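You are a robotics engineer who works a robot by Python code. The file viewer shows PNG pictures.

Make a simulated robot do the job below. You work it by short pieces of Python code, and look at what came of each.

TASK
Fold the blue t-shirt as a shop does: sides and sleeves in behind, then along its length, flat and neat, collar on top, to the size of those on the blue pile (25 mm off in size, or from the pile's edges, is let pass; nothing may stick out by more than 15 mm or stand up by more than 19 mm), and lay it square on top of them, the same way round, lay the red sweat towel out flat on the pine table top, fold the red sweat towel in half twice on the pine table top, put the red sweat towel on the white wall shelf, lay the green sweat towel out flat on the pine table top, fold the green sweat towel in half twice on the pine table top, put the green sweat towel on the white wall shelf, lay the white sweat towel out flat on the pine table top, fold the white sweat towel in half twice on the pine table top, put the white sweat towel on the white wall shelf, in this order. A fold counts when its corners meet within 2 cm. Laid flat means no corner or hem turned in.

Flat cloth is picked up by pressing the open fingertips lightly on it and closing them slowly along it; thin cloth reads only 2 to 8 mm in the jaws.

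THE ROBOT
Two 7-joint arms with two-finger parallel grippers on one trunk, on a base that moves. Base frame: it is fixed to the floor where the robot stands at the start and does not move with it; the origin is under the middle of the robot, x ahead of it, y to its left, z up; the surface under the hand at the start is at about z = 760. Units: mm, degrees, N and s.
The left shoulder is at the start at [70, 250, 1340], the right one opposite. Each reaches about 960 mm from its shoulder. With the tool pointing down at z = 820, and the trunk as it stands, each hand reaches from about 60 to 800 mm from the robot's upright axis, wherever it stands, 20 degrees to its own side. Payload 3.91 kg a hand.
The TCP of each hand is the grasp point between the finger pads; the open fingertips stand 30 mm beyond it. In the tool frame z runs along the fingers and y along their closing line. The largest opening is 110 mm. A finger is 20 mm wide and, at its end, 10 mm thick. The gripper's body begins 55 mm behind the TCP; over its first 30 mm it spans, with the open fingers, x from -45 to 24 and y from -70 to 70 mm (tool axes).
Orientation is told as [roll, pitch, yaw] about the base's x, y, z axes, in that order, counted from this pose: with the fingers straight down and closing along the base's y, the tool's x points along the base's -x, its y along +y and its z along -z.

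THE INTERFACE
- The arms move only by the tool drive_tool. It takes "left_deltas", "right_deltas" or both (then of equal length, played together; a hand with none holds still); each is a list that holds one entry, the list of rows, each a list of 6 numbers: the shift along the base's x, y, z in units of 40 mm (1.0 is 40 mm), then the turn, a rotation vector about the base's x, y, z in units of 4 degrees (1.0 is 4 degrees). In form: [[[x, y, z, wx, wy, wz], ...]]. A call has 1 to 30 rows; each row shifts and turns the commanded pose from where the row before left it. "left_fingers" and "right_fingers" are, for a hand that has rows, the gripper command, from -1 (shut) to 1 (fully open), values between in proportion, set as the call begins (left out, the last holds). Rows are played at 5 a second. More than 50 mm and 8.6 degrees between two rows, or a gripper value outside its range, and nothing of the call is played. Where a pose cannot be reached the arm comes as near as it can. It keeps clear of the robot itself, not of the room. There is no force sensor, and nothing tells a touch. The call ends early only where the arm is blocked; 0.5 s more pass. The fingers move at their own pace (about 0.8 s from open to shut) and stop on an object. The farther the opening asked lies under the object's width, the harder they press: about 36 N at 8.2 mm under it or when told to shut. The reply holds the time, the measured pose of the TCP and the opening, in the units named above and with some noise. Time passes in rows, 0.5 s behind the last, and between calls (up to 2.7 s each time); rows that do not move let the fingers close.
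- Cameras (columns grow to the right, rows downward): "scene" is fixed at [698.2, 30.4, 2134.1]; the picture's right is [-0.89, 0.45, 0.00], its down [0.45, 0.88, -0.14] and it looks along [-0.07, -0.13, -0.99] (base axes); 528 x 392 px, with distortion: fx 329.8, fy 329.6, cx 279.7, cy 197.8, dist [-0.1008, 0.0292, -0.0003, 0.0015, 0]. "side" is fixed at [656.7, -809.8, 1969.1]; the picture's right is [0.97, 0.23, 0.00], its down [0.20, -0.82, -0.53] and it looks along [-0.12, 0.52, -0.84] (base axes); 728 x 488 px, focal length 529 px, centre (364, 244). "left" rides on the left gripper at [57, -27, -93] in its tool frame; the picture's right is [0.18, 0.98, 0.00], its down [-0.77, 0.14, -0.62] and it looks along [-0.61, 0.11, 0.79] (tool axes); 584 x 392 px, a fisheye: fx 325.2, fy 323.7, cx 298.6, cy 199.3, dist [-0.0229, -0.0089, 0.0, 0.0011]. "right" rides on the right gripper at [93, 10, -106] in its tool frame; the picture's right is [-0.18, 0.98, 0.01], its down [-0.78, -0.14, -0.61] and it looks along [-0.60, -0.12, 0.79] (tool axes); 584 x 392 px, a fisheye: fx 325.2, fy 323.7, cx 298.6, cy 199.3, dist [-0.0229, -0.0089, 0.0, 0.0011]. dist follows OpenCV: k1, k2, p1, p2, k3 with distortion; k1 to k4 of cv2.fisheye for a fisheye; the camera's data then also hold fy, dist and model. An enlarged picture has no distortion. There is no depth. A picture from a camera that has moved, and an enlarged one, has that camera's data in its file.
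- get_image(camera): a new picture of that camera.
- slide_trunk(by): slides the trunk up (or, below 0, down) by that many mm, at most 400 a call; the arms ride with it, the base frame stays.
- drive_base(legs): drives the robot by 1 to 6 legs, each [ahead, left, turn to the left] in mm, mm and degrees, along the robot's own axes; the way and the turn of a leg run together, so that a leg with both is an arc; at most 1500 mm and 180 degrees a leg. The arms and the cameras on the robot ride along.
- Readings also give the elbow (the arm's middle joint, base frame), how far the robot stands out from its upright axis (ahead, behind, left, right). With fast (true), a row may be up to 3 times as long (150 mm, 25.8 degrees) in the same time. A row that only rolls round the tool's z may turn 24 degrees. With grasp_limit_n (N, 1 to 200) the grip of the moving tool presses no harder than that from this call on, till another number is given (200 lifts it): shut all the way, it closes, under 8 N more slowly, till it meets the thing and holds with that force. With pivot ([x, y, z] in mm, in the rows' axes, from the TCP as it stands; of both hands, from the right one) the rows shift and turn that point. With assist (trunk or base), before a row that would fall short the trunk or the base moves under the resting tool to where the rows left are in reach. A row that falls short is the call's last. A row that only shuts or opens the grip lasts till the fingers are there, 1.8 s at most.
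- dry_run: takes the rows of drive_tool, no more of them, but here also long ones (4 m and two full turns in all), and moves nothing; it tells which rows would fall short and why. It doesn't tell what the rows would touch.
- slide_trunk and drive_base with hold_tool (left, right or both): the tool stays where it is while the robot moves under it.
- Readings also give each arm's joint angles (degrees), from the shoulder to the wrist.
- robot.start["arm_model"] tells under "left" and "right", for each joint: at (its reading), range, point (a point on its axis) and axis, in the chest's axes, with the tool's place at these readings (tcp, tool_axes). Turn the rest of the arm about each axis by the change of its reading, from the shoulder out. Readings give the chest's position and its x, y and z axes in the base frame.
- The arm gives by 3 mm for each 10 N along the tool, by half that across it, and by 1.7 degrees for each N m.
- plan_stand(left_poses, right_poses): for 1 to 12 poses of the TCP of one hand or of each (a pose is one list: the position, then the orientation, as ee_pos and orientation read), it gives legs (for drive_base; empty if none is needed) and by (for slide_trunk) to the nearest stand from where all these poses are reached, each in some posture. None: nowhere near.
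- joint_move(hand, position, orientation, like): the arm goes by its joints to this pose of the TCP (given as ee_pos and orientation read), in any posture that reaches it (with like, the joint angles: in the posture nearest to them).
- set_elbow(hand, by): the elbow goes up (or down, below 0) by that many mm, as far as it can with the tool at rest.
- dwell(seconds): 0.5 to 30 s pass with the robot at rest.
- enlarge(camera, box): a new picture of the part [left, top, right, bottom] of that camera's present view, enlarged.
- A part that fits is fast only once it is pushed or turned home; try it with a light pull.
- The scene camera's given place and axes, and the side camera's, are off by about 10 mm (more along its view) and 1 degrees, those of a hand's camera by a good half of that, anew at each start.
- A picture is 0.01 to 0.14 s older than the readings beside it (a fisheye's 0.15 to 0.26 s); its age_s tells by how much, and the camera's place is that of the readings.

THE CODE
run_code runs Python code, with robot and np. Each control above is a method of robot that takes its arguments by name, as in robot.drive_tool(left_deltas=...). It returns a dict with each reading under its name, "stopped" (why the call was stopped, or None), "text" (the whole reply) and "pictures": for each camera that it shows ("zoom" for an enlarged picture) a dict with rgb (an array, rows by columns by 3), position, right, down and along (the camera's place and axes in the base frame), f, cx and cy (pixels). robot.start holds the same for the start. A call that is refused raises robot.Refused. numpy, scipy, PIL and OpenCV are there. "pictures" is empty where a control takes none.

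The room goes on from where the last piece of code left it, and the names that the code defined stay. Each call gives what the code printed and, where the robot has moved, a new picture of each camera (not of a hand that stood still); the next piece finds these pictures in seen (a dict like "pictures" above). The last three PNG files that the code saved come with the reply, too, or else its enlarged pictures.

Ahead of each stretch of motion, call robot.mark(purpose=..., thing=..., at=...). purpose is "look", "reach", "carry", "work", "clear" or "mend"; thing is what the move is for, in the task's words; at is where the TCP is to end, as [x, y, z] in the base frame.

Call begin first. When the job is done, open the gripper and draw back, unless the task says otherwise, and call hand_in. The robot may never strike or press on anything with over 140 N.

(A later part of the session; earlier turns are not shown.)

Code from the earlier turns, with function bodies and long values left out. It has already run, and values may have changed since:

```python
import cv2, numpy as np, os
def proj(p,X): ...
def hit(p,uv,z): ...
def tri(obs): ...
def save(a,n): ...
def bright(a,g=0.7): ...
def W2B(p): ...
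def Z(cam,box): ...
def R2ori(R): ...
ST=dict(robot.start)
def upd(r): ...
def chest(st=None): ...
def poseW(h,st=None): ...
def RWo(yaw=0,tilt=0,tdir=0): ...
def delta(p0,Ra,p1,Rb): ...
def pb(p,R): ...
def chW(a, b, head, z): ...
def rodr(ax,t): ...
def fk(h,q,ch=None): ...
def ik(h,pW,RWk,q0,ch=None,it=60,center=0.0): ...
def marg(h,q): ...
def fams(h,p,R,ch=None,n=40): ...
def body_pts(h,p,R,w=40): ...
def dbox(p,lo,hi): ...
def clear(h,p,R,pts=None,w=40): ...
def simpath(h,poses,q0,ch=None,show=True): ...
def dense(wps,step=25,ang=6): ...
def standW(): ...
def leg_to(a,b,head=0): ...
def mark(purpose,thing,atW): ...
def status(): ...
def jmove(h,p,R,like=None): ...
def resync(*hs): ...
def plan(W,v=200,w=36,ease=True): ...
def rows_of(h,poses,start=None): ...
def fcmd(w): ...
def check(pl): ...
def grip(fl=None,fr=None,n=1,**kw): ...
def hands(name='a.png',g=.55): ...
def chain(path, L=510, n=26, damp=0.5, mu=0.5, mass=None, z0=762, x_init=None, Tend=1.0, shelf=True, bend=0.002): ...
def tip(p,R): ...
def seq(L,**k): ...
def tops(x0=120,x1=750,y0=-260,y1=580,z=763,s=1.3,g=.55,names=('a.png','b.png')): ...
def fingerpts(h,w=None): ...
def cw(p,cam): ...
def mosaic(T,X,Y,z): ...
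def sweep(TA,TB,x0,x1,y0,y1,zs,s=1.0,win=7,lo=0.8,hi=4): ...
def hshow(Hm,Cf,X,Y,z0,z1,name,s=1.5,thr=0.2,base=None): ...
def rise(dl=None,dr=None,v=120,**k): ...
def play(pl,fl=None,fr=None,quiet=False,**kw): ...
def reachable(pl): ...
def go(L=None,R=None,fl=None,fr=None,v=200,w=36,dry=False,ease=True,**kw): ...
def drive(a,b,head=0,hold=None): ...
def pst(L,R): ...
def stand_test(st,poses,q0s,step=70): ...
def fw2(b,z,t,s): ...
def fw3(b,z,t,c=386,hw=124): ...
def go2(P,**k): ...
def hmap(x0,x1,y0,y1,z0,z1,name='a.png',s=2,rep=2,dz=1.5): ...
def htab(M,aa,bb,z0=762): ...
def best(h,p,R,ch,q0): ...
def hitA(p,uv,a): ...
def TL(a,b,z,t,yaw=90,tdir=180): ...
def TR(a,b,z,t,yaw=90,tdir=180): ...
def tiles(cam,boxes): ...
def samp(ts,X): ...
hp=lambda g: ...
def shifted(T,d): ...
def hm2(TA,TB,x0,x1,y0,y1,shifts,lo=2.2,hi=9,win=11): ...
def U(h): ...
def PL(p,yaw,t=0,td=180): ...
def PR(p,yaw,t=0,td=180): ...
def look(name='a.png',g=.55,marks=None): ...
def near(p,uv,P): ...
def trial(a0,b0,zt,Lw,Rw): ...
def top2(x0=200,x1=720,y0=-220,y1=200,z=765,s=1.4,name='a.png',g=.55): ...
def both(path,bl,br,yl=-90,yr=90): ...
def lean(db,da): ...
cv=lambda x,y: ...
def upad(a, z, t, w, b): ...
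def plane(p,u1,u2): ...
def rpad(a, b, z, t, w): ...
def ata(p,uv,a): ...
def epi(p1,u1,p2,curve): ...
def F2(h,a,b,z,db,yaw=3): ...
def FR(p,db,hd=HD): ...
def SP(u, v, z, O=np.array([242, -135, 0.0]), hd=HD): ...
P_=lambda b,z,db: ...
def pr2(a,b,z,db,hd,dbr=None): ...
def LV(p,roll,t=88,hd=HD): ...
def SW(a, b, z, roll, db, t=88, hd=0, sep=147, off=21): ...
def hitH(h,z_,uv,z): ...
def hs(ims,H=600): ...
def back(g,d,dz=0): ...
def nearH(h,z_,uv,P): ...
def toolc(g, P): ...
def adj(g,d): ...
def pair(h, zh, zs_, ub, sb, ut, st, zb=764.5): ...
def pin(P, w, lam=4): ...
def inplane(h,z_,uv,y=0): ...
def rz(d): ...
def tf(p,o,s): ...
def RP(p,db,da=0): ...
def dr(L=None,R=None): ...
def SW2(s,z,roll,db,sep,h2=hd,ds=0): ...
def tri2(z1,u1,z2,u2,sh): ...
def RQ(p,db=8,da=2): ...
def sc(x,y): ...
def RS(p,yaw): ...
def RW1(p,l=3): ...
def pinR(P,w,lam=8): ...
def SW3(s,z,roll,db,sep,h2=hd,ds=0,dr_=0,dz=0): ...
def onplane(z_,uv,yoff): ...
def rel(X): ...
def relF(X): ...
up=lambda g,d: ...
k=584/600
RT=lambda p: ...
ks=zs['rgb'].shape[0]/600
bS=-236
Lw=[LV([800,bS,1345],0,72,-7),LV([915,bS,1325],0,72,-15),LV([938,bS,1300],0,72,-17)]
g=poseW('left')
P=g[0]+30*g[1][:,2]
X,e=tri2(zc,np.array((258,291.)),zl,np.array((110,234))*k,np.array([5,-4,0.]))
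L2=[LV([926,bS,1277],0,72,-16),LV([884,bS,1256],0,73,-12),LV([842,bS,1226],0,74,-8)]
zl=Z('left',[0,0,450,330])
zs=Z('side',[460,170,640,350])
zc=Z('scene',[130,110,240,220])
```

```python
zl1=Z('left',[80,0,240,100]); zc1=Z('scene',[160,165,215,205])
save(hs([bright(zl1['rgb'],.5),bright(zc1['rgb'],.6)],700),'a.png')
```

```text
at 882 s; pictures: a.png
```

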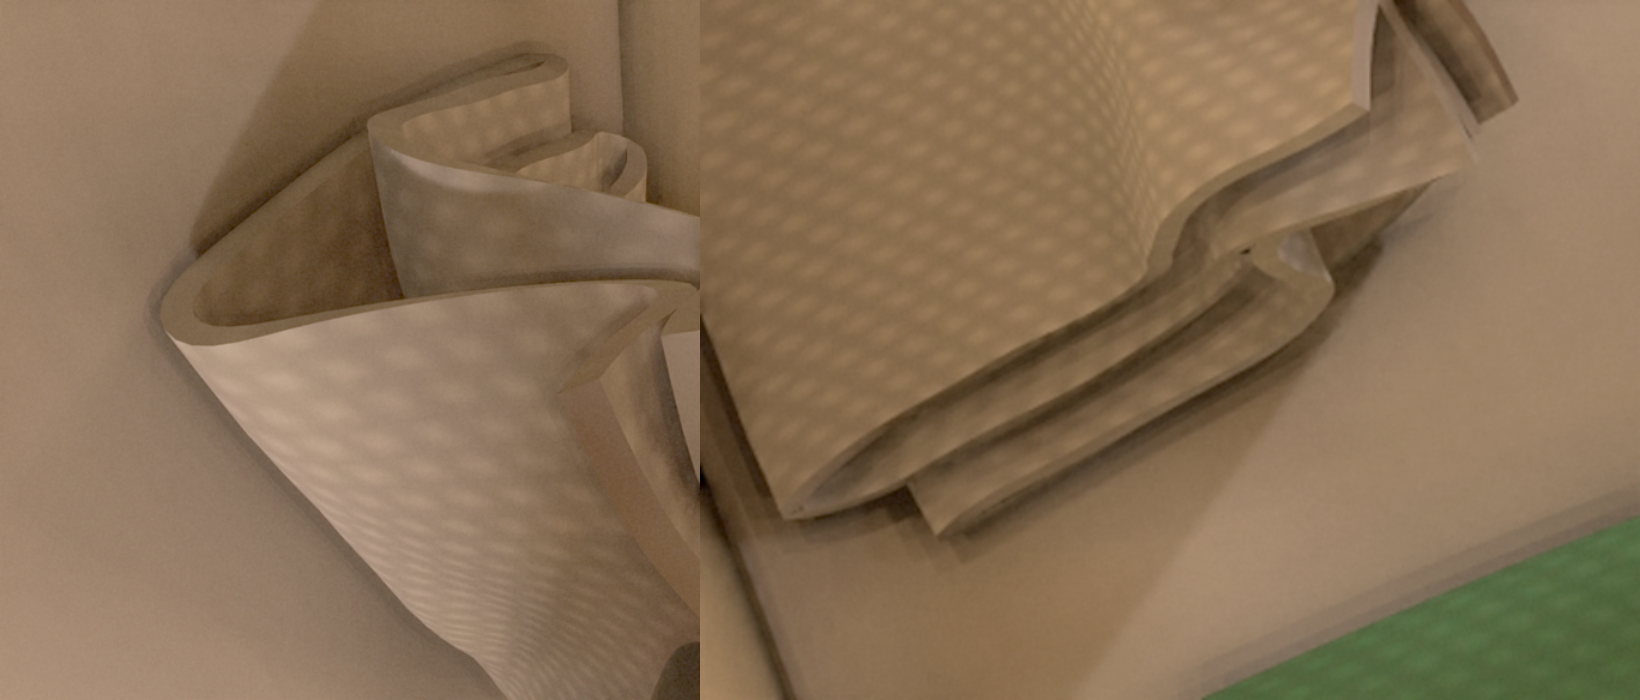

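```python
kc=zc1['rgb'].shape[0]/700
print('lower end',hit(zc1,np.array((942-700,533))*kc,1121),'upper end',hit(zc1,np.array((790-700,515))*kc,1135))
L3=[LV([810,bS,1192],0,76,-4),LV([787,bS,1164],0,78,-1),LV([778,bS,1146],0,78,0)]
go(L=L3,v=60)
zl=Z('left',[60,0,400,300]); zs=Z('side',[440,200,620,350]); zc=Z('scene',[140,120,240,215])
save(hs([bright(zl['rgb'],.5),bright(zs['rgb'],.6)],600),'a.png')
top2(700,1000,-360,-100,z=1130,s=2.4,name='b.png')
```

```text
lower end [ 955.8 -177.9 1121. ] upper end [ 976.9 -188.2 1135. ]
left [ 748.2 -235.7 1155.8] dev [-0.5  0.3 -0.1] 0.2deg w 9.6 q [ 38.  15. -48.  85. -26. -50. -26.] elb [ 290.   14. 1139.]
t 885.4 chest z 1436.3
at 885 s; pictures: scene, left, side, a.png, b.png
```

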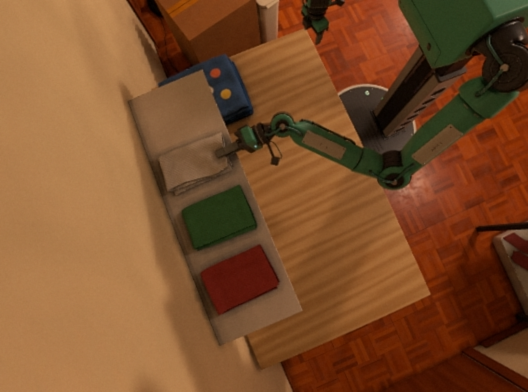

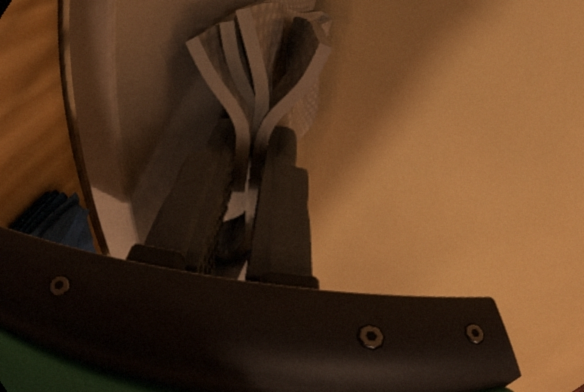

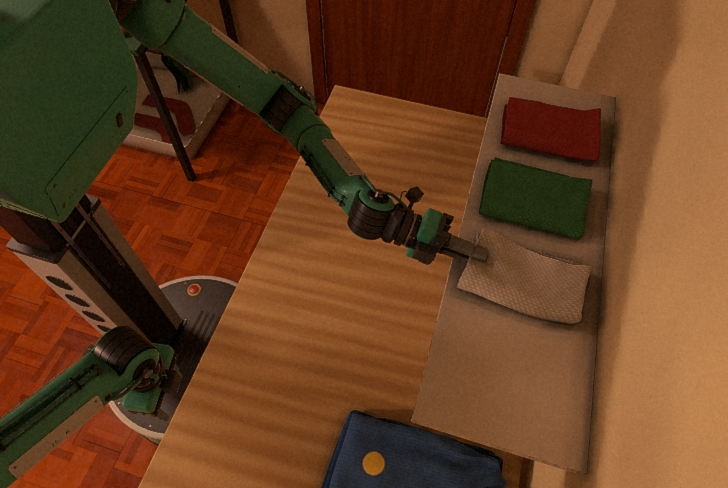

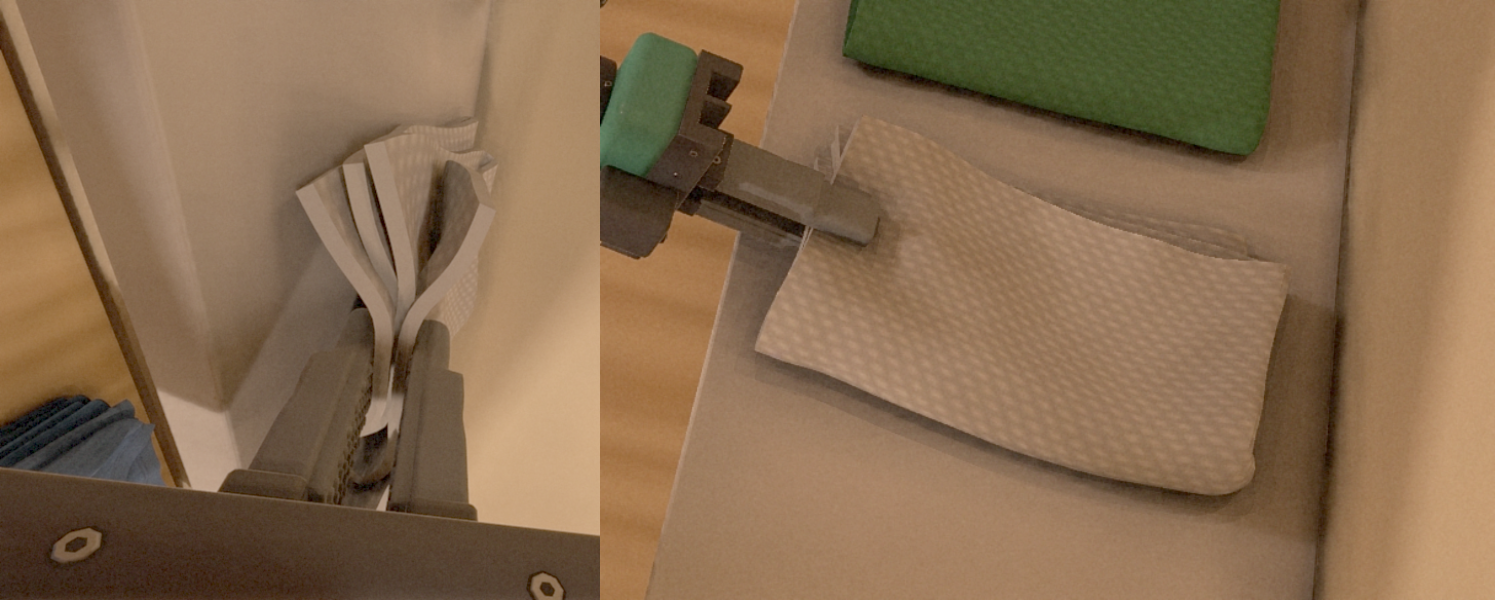

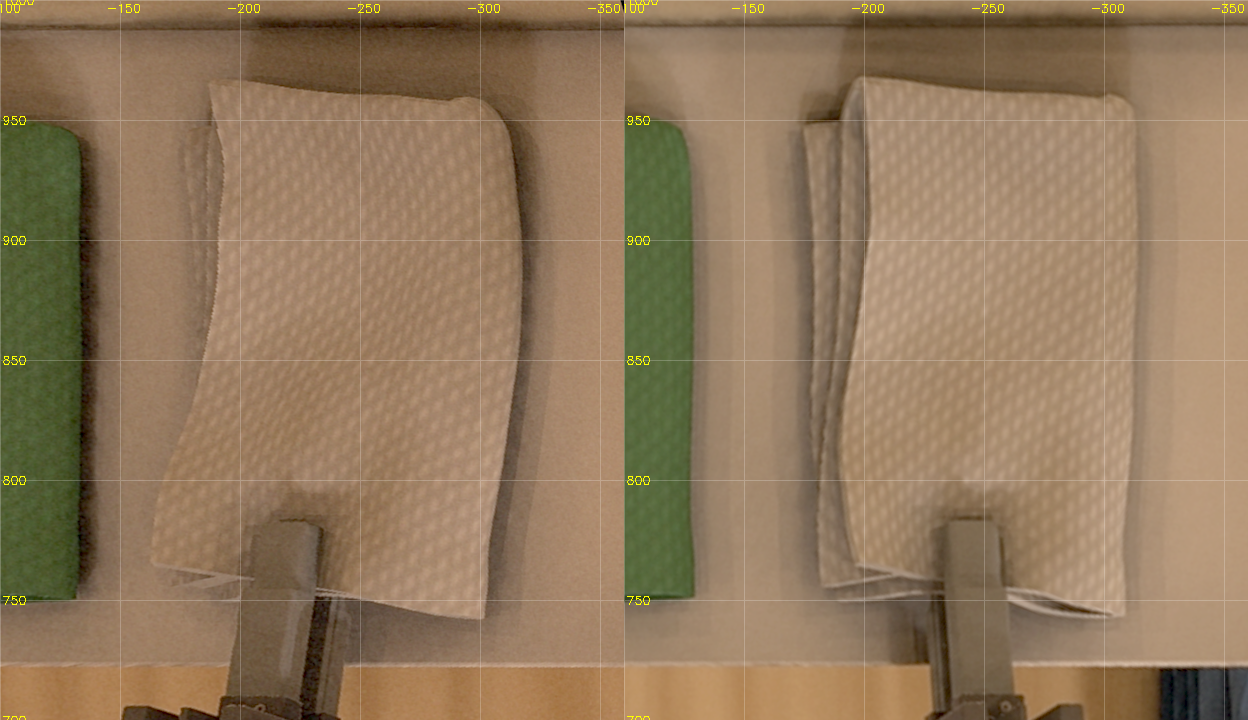

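```python
zl1=Z('left',[200,0,350,90]); zc1=Z('scene',[160,160,240,205]); zs1=Z('side',[545,240,605,290])
save(hs([bright(zl1['rgb'],.5),bright(zs1['rgb'],.6)],600),'a.png'); save(hs([bright(zc1['rgb'],.6)],900),'b.png')
print(zc1['rgb'].shape,zs1['rgb'].shape)
```

```text
(393, 528, 3) (488, 728, 3)
at 885 s; pictures: a.png, b.png
```

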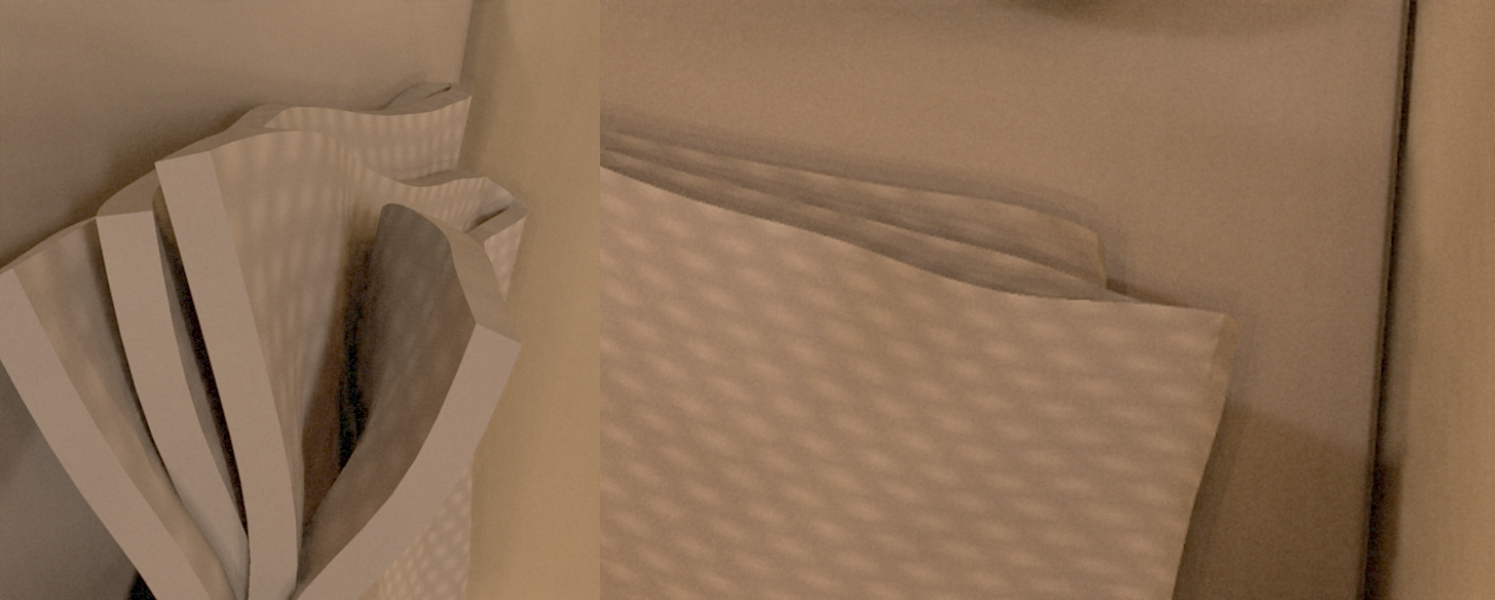

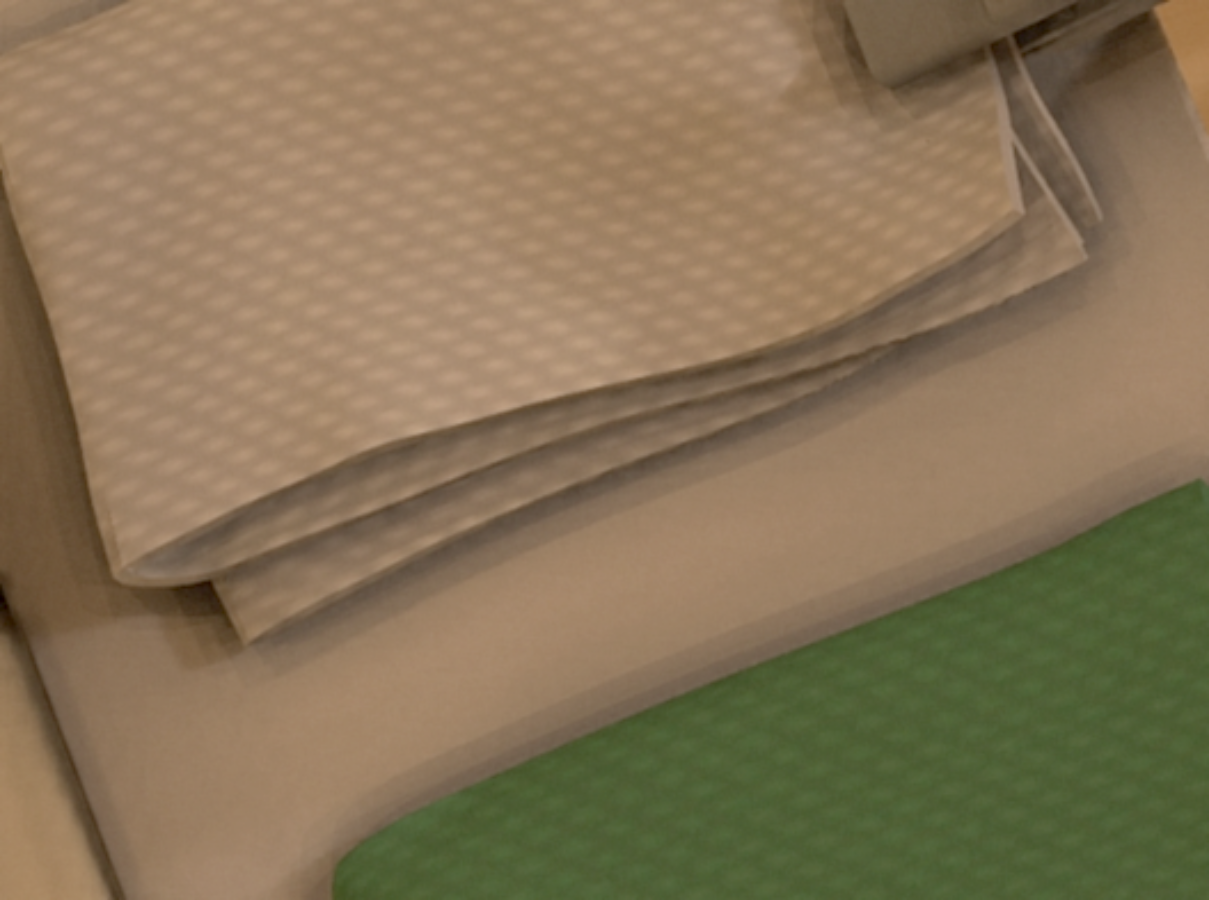

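```python
kc=393/900; ks=488/600
S,e=tri([(zc1,np.array((247,643))*kc),(zs1,np.array((1100-600,235))*ks)]); print('lower',S,e)
T,e=tri([(zc1,np.array((115,575))*kc),(zs1,np.array((1235-600,320))*ks)]); print('upper',T,e,T-S)
for n,uc,ul in(('C1',(1101,221),(8,270)),('C3',(1085,259),(185,157)),('C4',(1020,213),(498,335))):
    print(n,tri2(zc1,np.array(uc)*kc,zl1,np.array(ul)*k,np.array([3,0,0.])))
```

```text
lower [ 947.7 -175.3 1125.5] [array([ 0.9, -0.3]), array([2.4, 0.3])]
upper [ 964.  -195.2 1140.9] [array([ 1.1, -0.3]), array([2.9, 0.4])] [ 16.3 -19.9  15.4]
C1 (array([ 753. , -188.9, 1131.5]), array([-0.6, -1.6]))
C3 (array([ 758.5, -179.7, 1142.5]), array([-0.8, -1.8]))
C4 (array([ 765.7, -187.3, 1167. ]), array([-0.6, -2.1]))
at 885 s; pictures: none, as the robot has not moved
```

```python
mark('carry','white sweat towel',LV([768,bS,1140],0,78,4)[0])
print(dr([LV([768,bS,1140],0,78,4)]))
go(L=[LV([772,bS,1145],0,78,2),LV([768,bS,1140],0,78,4)],v=25,w=12)
zc1=Z('scene',[160,160,240,205]); zs1=Z('side',[545,240,605,290])
save(hs([bright(zc1['rgb'],.6),bright(zs1['rgb'],.6)],600),'a.png')
top2(700,1000,-360,-100,z=1130,s=2.4,name='b.png')
print({k_:v for k_,v in ST.items() if 'stand' in k_ or 'ahead' in k_ or 'out' in k_})
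```

```text
(1, 'every row is in reach')
left [ 738.3 -237.4 1150.5] dev [-0.5  0.6  0.6] 0.4deg w 9.6 q [ 37.  14. -47.  86. -30. -54. -24.] elb [ 284.    4. 1131.]
t 886.6 chest z 1436.3
{'stands out': [800.0, 290.0, 410.0, 680.0], "left joints allow a turn about the tool's z of": [220.0, -90.0], "right joints allow a turn about the tool's z of": [190.0, -260.0], 'right hand out of reach, approached as far as the arm can': "row 8 (row 8: the arm would meet the robot's body; short by 21.0 mm and 0.0 degrees)"}
at 887 s; pictures: scene, left, side, a.png, b.png
```

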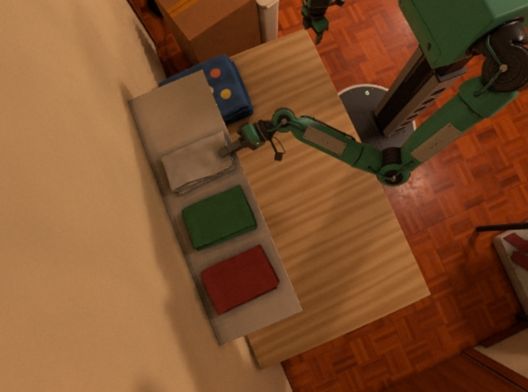

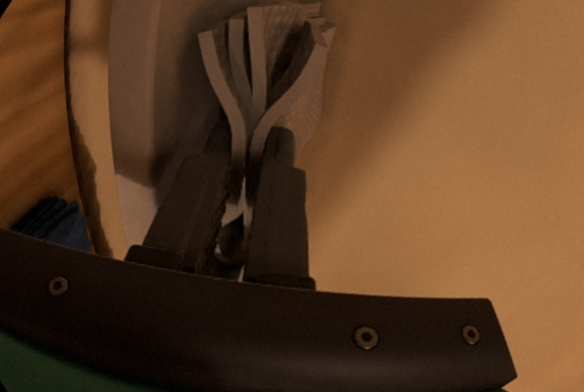

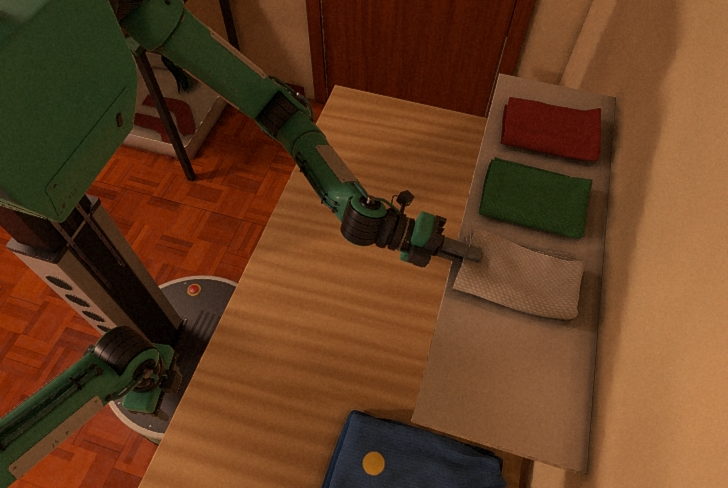

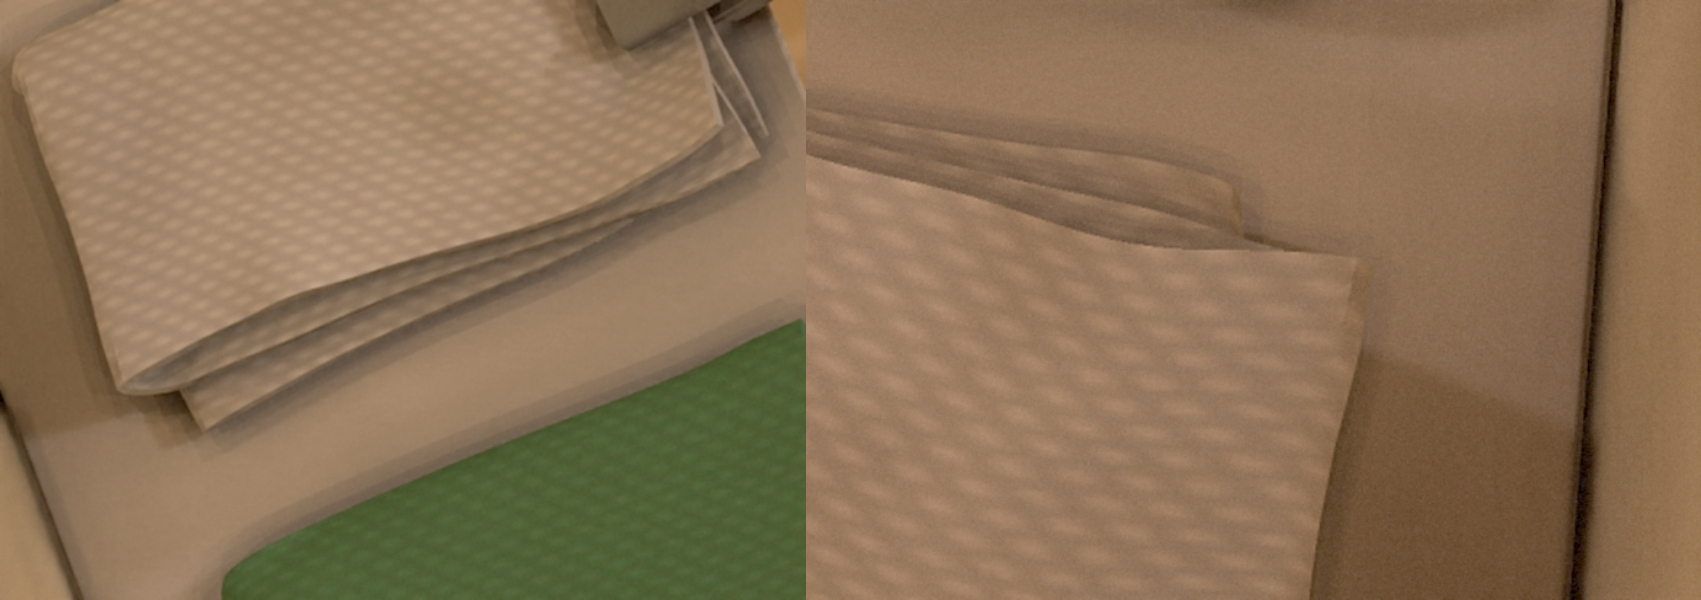

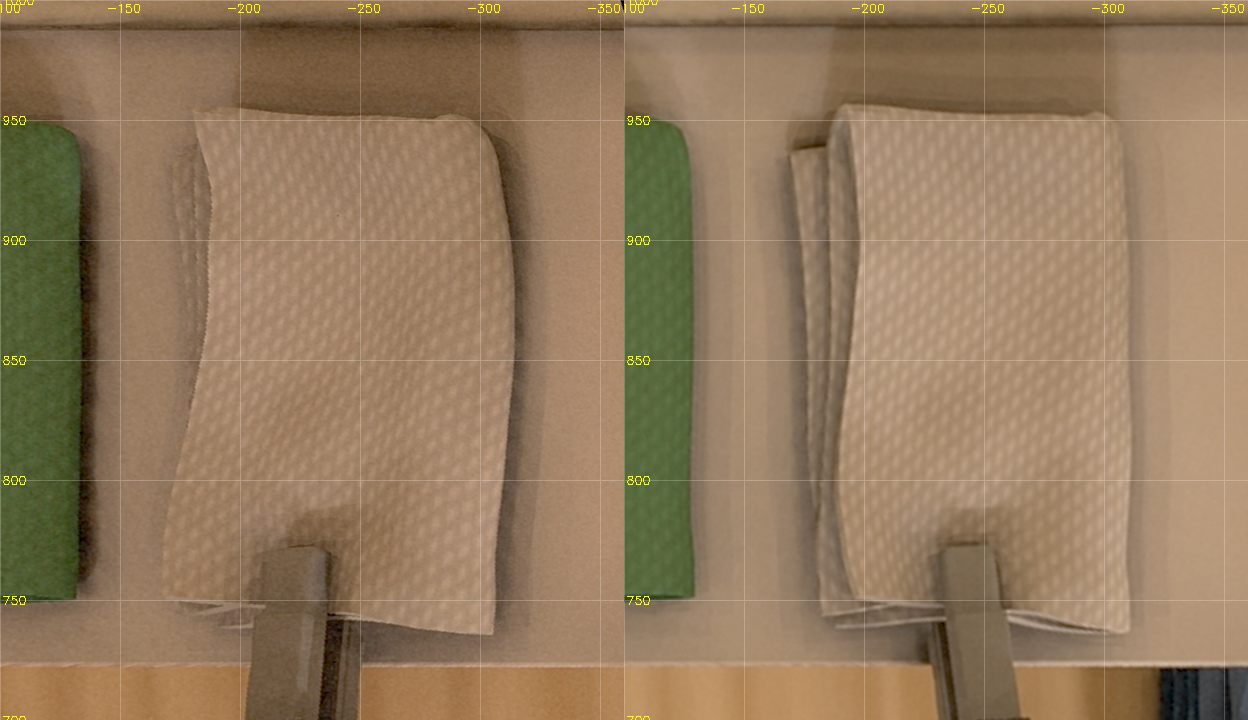

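```python
mark('clear','white sweat towel',LV([690,bS-5,1150],0,78,4)[0])
play({'left':[LV([768,bS,1142],0,78,4),LV([768,bS,1144],0,78,4)]},fl=27)
go(L=[LV([736,bS-2.2,1145],0,78,4),LV([690,bS-5.4,1150],0,78,4)],v=55)
zl=Z('left',[150,0,400,250]); zc1=Z('scene',[160,160,240,205])
save(hs([bright(zl['rgb'],.5),bright(zc1['rgb'],.6)],600),'a.png')
top2(700,1000,-360,-100,z=1130,s=2.4,name='b.png')
```

```text
left [ 738.5 -236.9 1154.6] dev [-0.2  1.1  0.7] 0.0deg w 26.4 q [ 37.  13. -47.  86. -30. -55. -25.] elb [ 285.    3. 1132.]
t 887.2 chest z 1436.3
left [ 659.7 -242.8 1160.1] dev [-1.   0.6  0.2] 0.2deg w 26.6 q [ 30.  16. -49. 100. -32. -63. -26.] elb [ 246.   24. 1109.]
t 889.6 chest z 1436.6
at 890 s; pictures: scene, left, side, a.png, b.png
```

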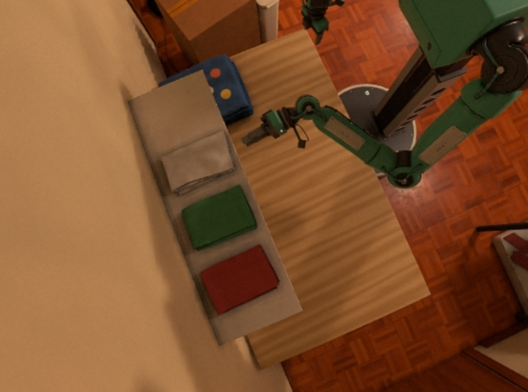

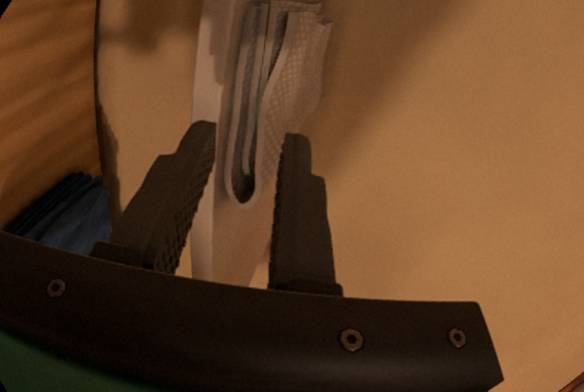

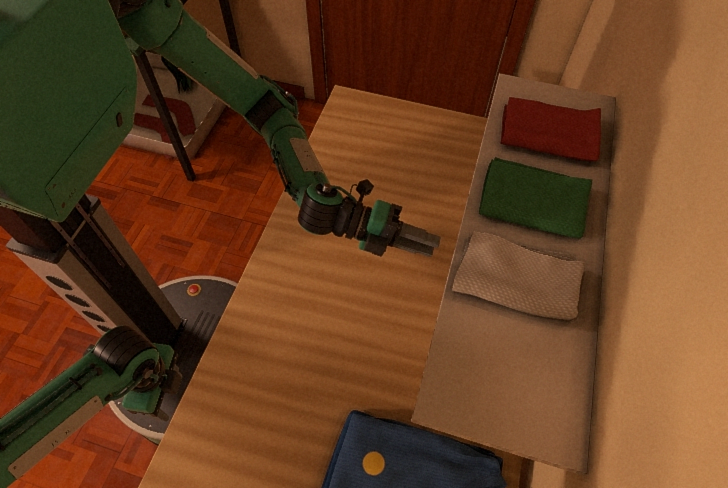

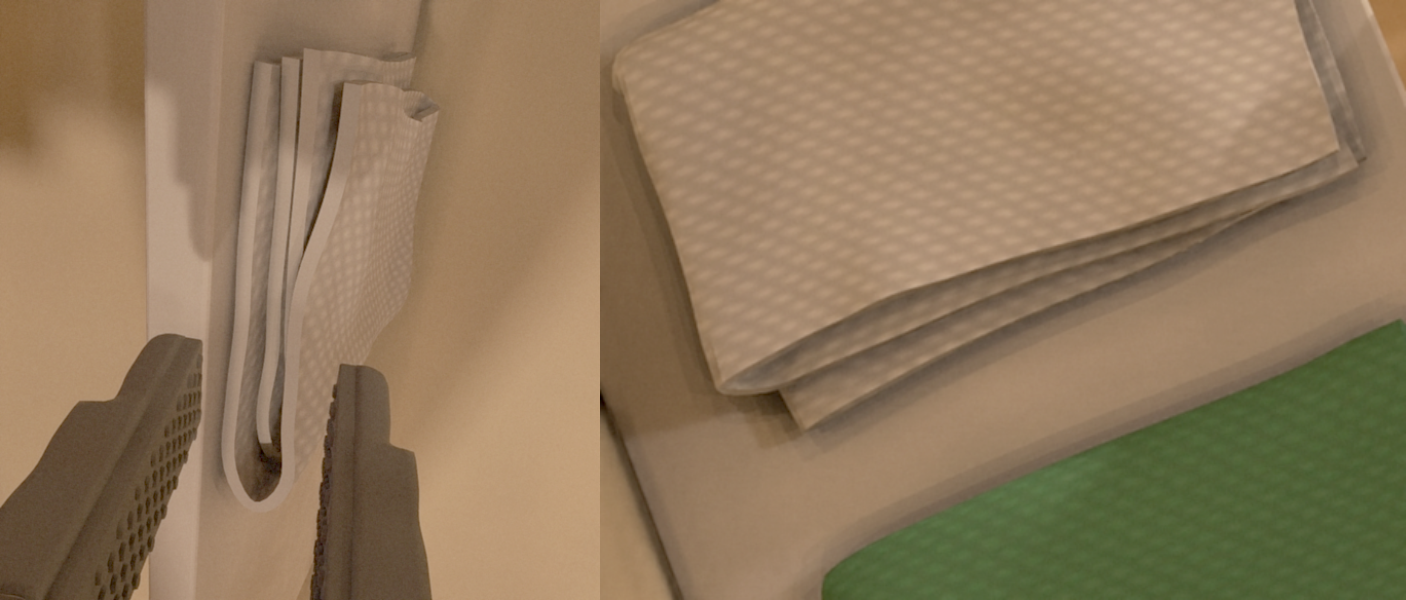

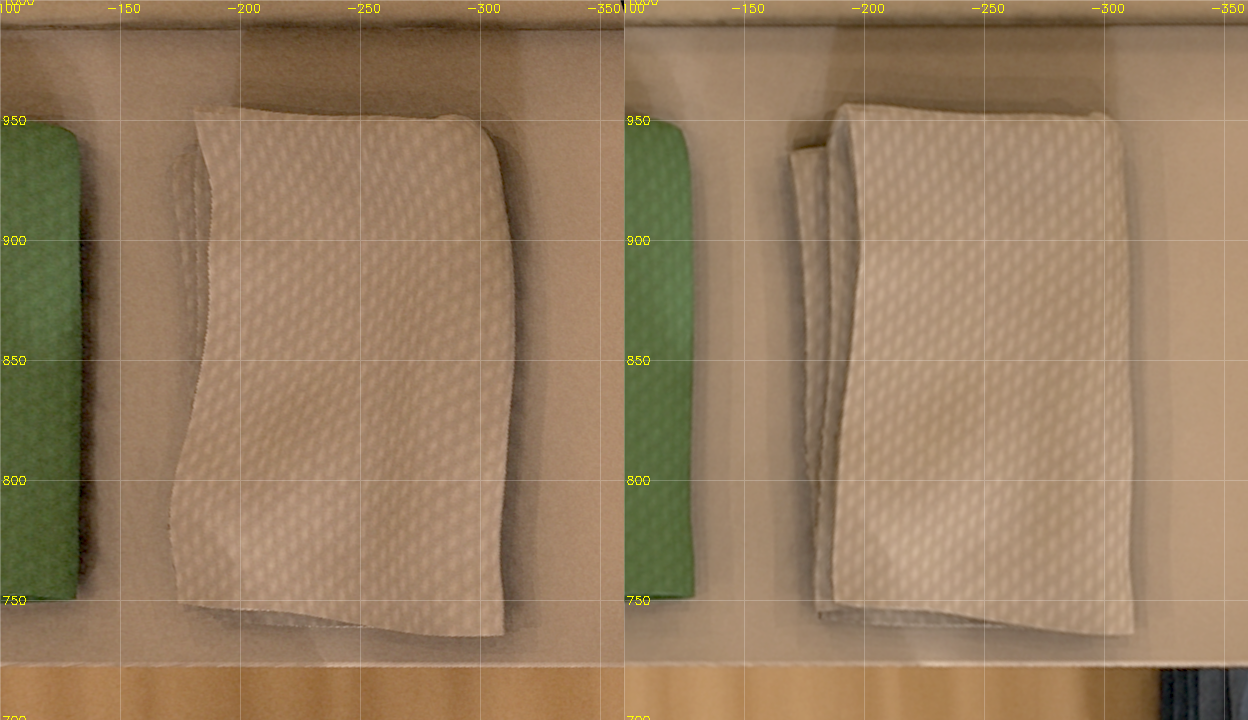

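```python
kc=393/600; ks=488/600
zs1=Z('side',[545,240,605,290])
S,e=tri([(zc1,np.array((807-600,430))*kc),(zs1,np.array((1236-806,185))*ks)]); print('lower',S,e)
T,e=tri([(zc1,np.array((718-600,388))*kc),(zs1,np.array((1365-806,262))*ks)]); print('upper',T,e,T-S)
for n,uc,ul in(('C1',(1366,158),(260,62)),('C3',(1357,169),(310,49)),('C4',(1338,151),(351,83))):
    print(n,tri2(zc1,np.array((uc[0]-600,uc[1]))*kc,zl,np.array(ul)*k,np.array([3,0,0.])))
def ori(g):
    pB=W2B(g[0]); return pB
import itertools
for t_ in(35,45,55):
    Lw=[LV([740,-225,1215],35,68,0),LV([860,-205,1215],80,t_+5,-4),LV([935,-195,1165],90,t_,-6),LV([935,-195,1135],90,t_,-6)]
    print(t_,dr(Lw))
```

```text
lower [ 936.  -169.7 1125.9] [array([-0.1,  0. ]), array([-0.2, -0. ])]
upper [ 952.4 -188.7 1141.5] [array([ 1.5, -0.4]), array([4.2, 0.6])] [ 16.4 -18.9  15.6]
C1 (array([ 745.4, -183.7, 1124.1]), array([-0.8, -1.6]))
C3 (array([ 748.9, -178.9, 1134.7]), array([-1. , -1.8]))
C4 (array([ 751.7, -183.6, 1145.1]), array([-0.8, -1.7]))
35 (16, 'left hand would fall short: row 15 (row 15: joint 7 at its end (1 is at the shoulder); short by 18.0 mm and 2.0 degrees; no clear posture reaches the last pose from here; it does with the base 100.0 mm ahead and 0.0 to the left; with assist the robot looks for')
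45 (15, 'every row is in reach')
55 (15, 'every row is in reach')
at 890 s; pictures: scene, side, 2118_zoom.png
```

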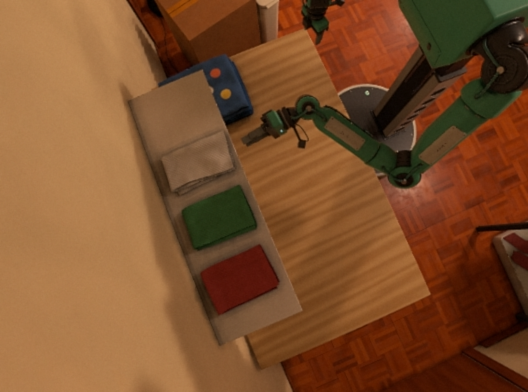

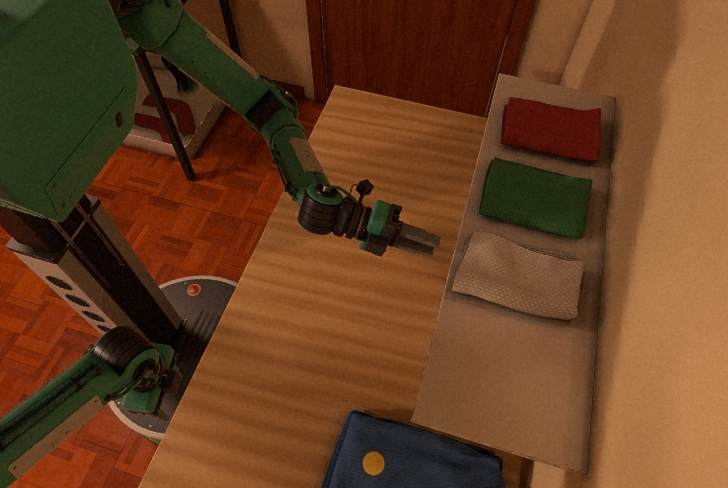

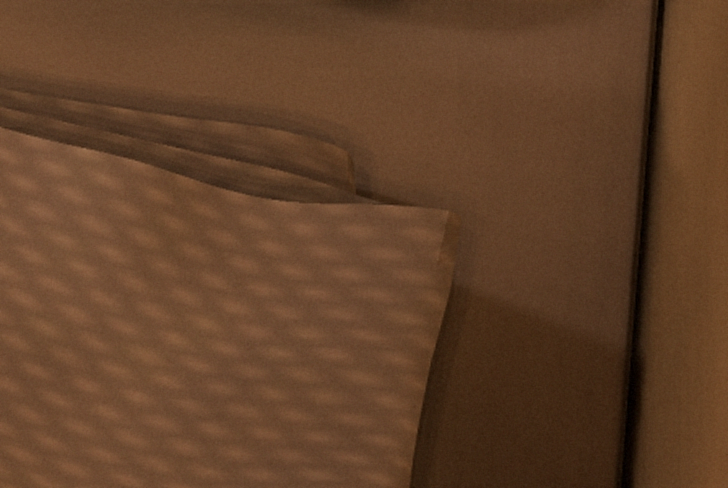

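```python
tS=42; hS=-4
Lw=[LV([705,-236,1195],15,72,2),LV([770,-220,1222],48,60,0),LV([880,-203,1210],82,46,-3),LV([935,-195,1178],84,tS,hS)]
print(dr(Lw+[LV([942,-195,1141],84,tS,hS),LV([936,-178,1160],84,tS,hS)]))
mark('mend','white sweat towel',LV([942,-195,1142],84,tS,hS)[0])
go(L=Lw,fl=34,v=150,w=42)
zl=Z('left',[150,20,400,250]); zs1=Z('side',[535,225,615,295])
save(hs([bright(zl['rgb'],.5),bright(zs1['rgb'],.6)],700),'a.png')
print(poseW('left')[1])
```

```text
(16, 'every row is in reach')
left [ 914.2 -194.2 1203.4] dev [-0.8 -0.6 -0.6] 0.1deg w 33.6 q [  78.    4.  -65.   28.   48.  -50. -151.] elb [ 430.  -67. 1359.]
t 893.5 chest z 1436.8
[[ 0.7  0.   0.7]
 [ 0.1 -1.  -0. ]
 [ 0.7  0.1 -0.7]]
at 894 s; pictures: scene, left, side, a.png
```

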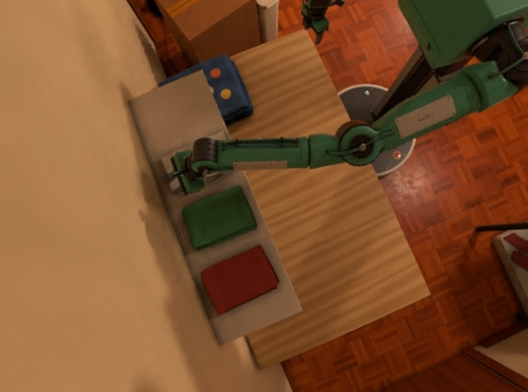

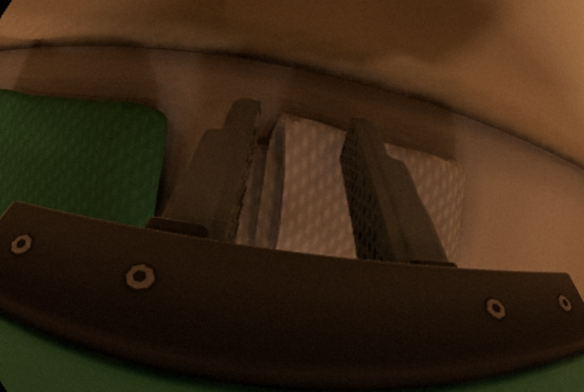

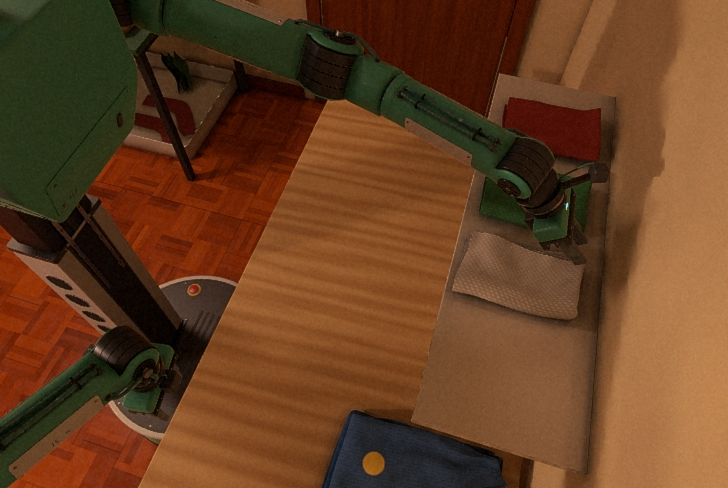

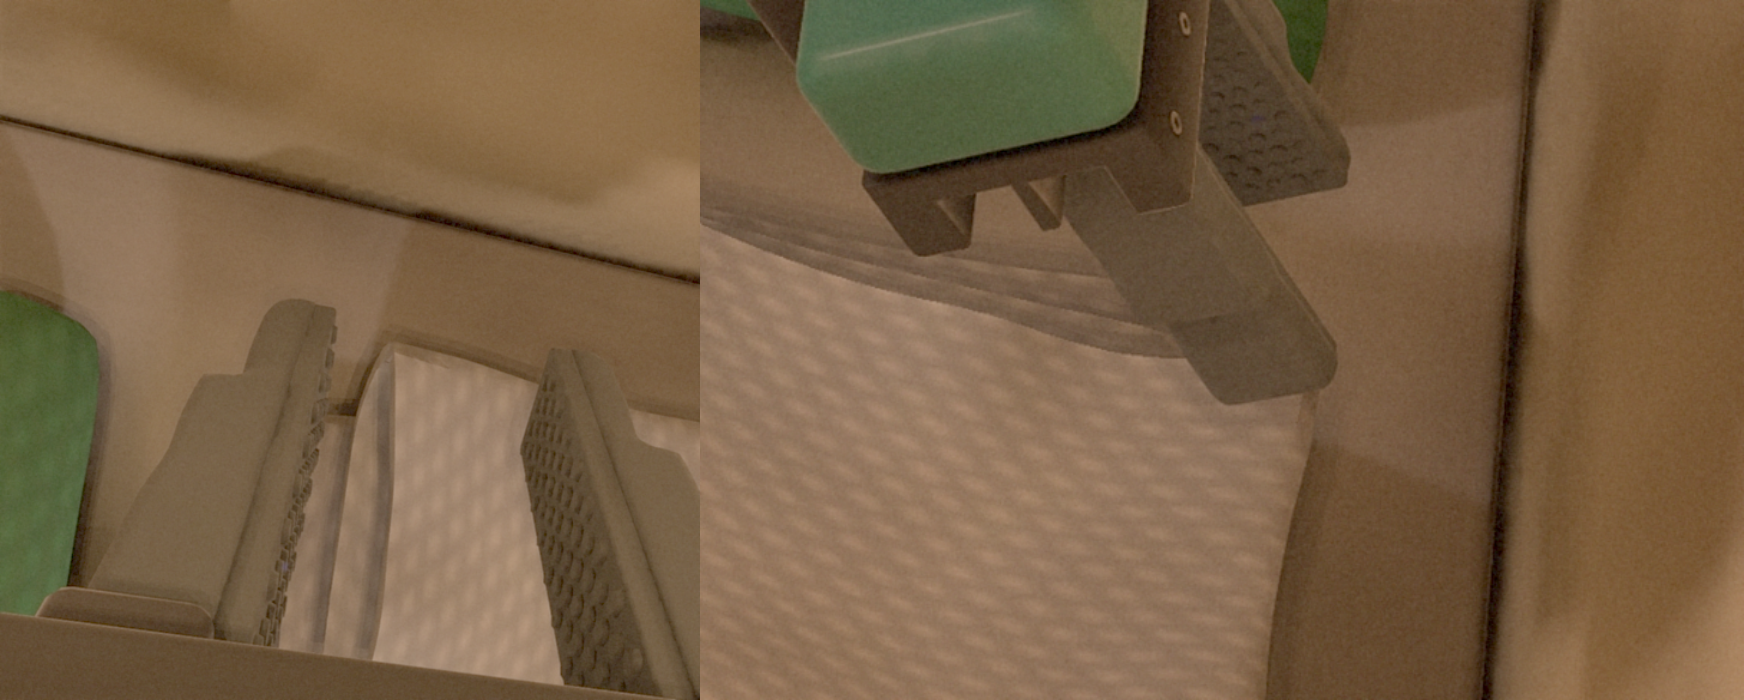

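```python
g=poseW('left'); P=g[0]+30*g[1][:,2]; R_=g[1]; w=ST['left_grip_width']
np.set_printoptions(precision=2,suppress=True); print(R_, P)
zc=Z('scene',[150,155,200,200])
ims=[]
for z_,off in((zl,[0,0,-3.5]),(zs1,[0,0,-3.7]),(zc,[0,0,-3.7])):
    im=bright(z_['rgb'],.55).copy()
    for sy in(-1,1):
        for sx in(-1,1):
            for th in(0,10):
                X=P+R_[:,0]*10*sx+R_[:,1]*sy*(w/2+th)+off; uu=proj(z_,X)
                cv2.circle(im,tuple(int(round(x)) for x in uu),2,(0,255,255) if th==0 else (255,0,0),-1)
    ims.append(im)
save(hs(ims[:2],700),'a.png'); save(hs(ims[2:],700),'b.png')
k7=584/700
for n,u_,z in(('upper end',(392,345),1141.5),('L4 edge',(393,400),1144),('L4 edge',(392,470),1145),('L3 edge',(358,400),1136),('L3 edge',(350,460),1134),('lower end',(335,416),1126),('wall line',(400,213),1119)):
    print(n,hitH('left',zl,np.array(u_)*k7,z),hit(zl,np.array(u_)*k7,z))
```

```text
[[ 0.74  0.01  0.67]
 [ 0.05 -1.   -0.05]
 [ 0.67  0.07 -0.74]] [ 934.25 -195.55 1181.13]
upper end [ 948.81 -191.43 1141.5 ] [ 951.85 -192.2  1141.5 ]
L4 edge [ 936.83 -193.1  1144.  ] [ 939.61 -193.87 1144.  ]
L4 edge [ 922.42 -194.93 1145.  ] [ 924.94 -195.7  1145.  ]
L3 edge [ 937.33 -186.55 1136.  ] [ 940.22 -187.25 1136.  ]
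L3 edge [ 924.61 -186.95 1134.  ] [ 927.32 -187.66 1134.  ]
lower end [ 935.08 -182.63 1126.  ] [ 938.06 -183.31 1126.  ]
wall line [ 988.01 -190.68 1119.  ] [ 992.19 -191.58 1119.  ]
at 894 s; pictures: a.png, b.png
```

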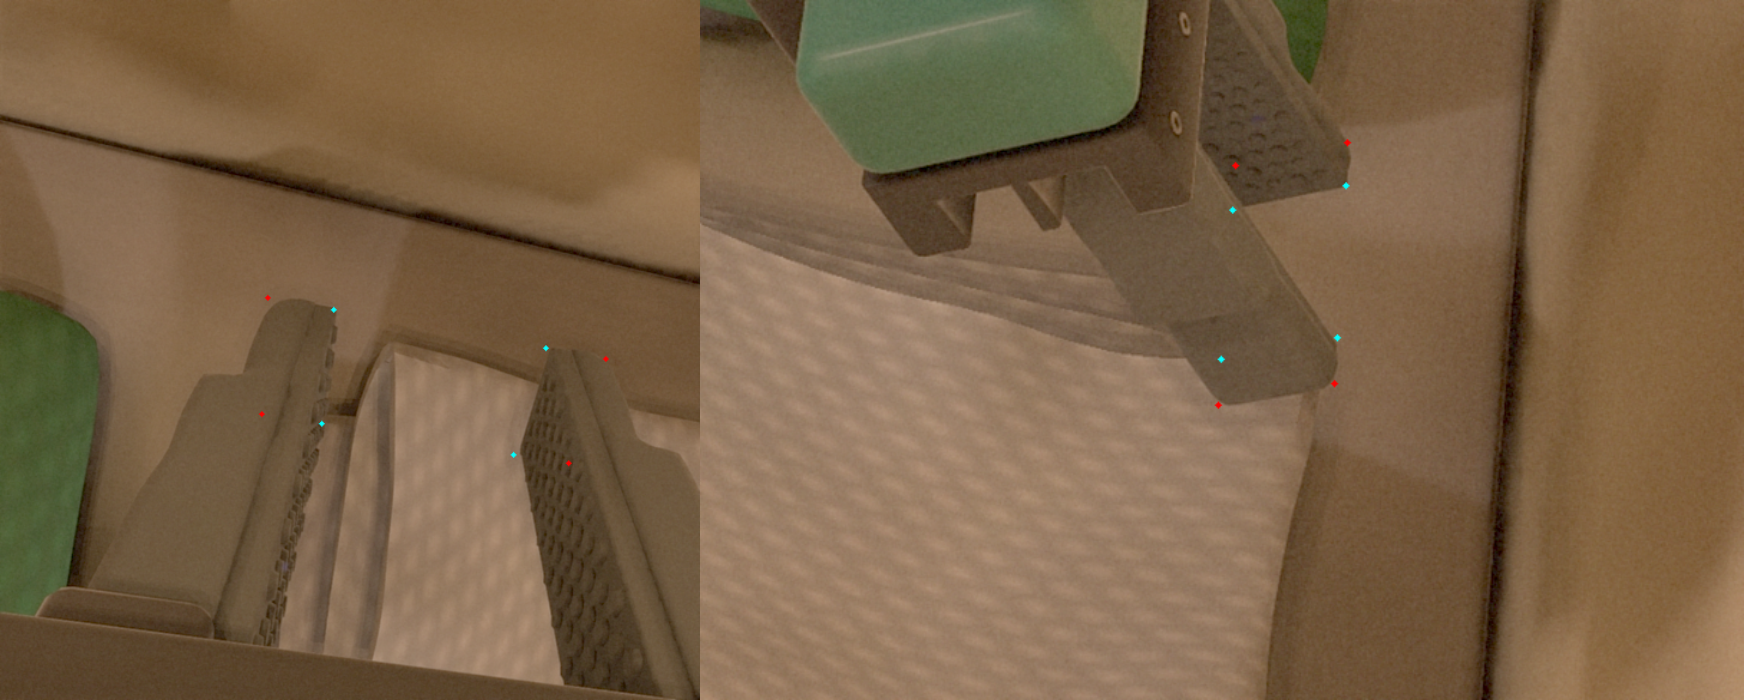

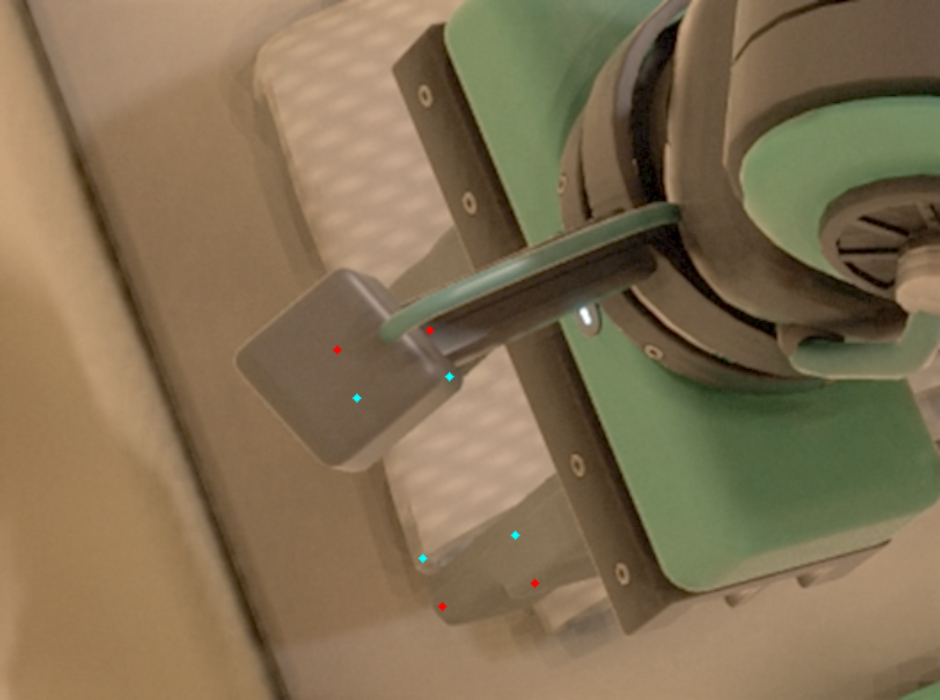

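```python
RSh=LV([0,0,0],84,tS,hS)[1]
def pinS(Q,w): return LV(np.array(Q,float)+10*RSh[:,0]-w/2*RSh[:,1],84,tS,hS)
Qs=np.array([935,-213,1141.])
mark('mend','white sweat towel',pinS(Qs,34)[0])
go(L=[pinS(Qs+[0,0,12],34),pinS(Qs,34)],v=[50,25])
zl=Z('left',[170,40,400,230]); zs1=Z('side',[535,225,615,295])
save(hs([bright(zl['rgb'],.5),bright(zs1['rgb'],.6)],700),'a.png')
```

```text
left [ 923.14 -194.57 1171.4 ] dev [ 0.85 -0.45 -1.06] 0.0deg w 33.6 q [  78.   -4.  -51.   10.   41.  -42. -162.] elb [ 429. -122. 1367.]
t 895.3 chest z 1438.6
at 895 s; pictures: scene, left, side, a.png
```

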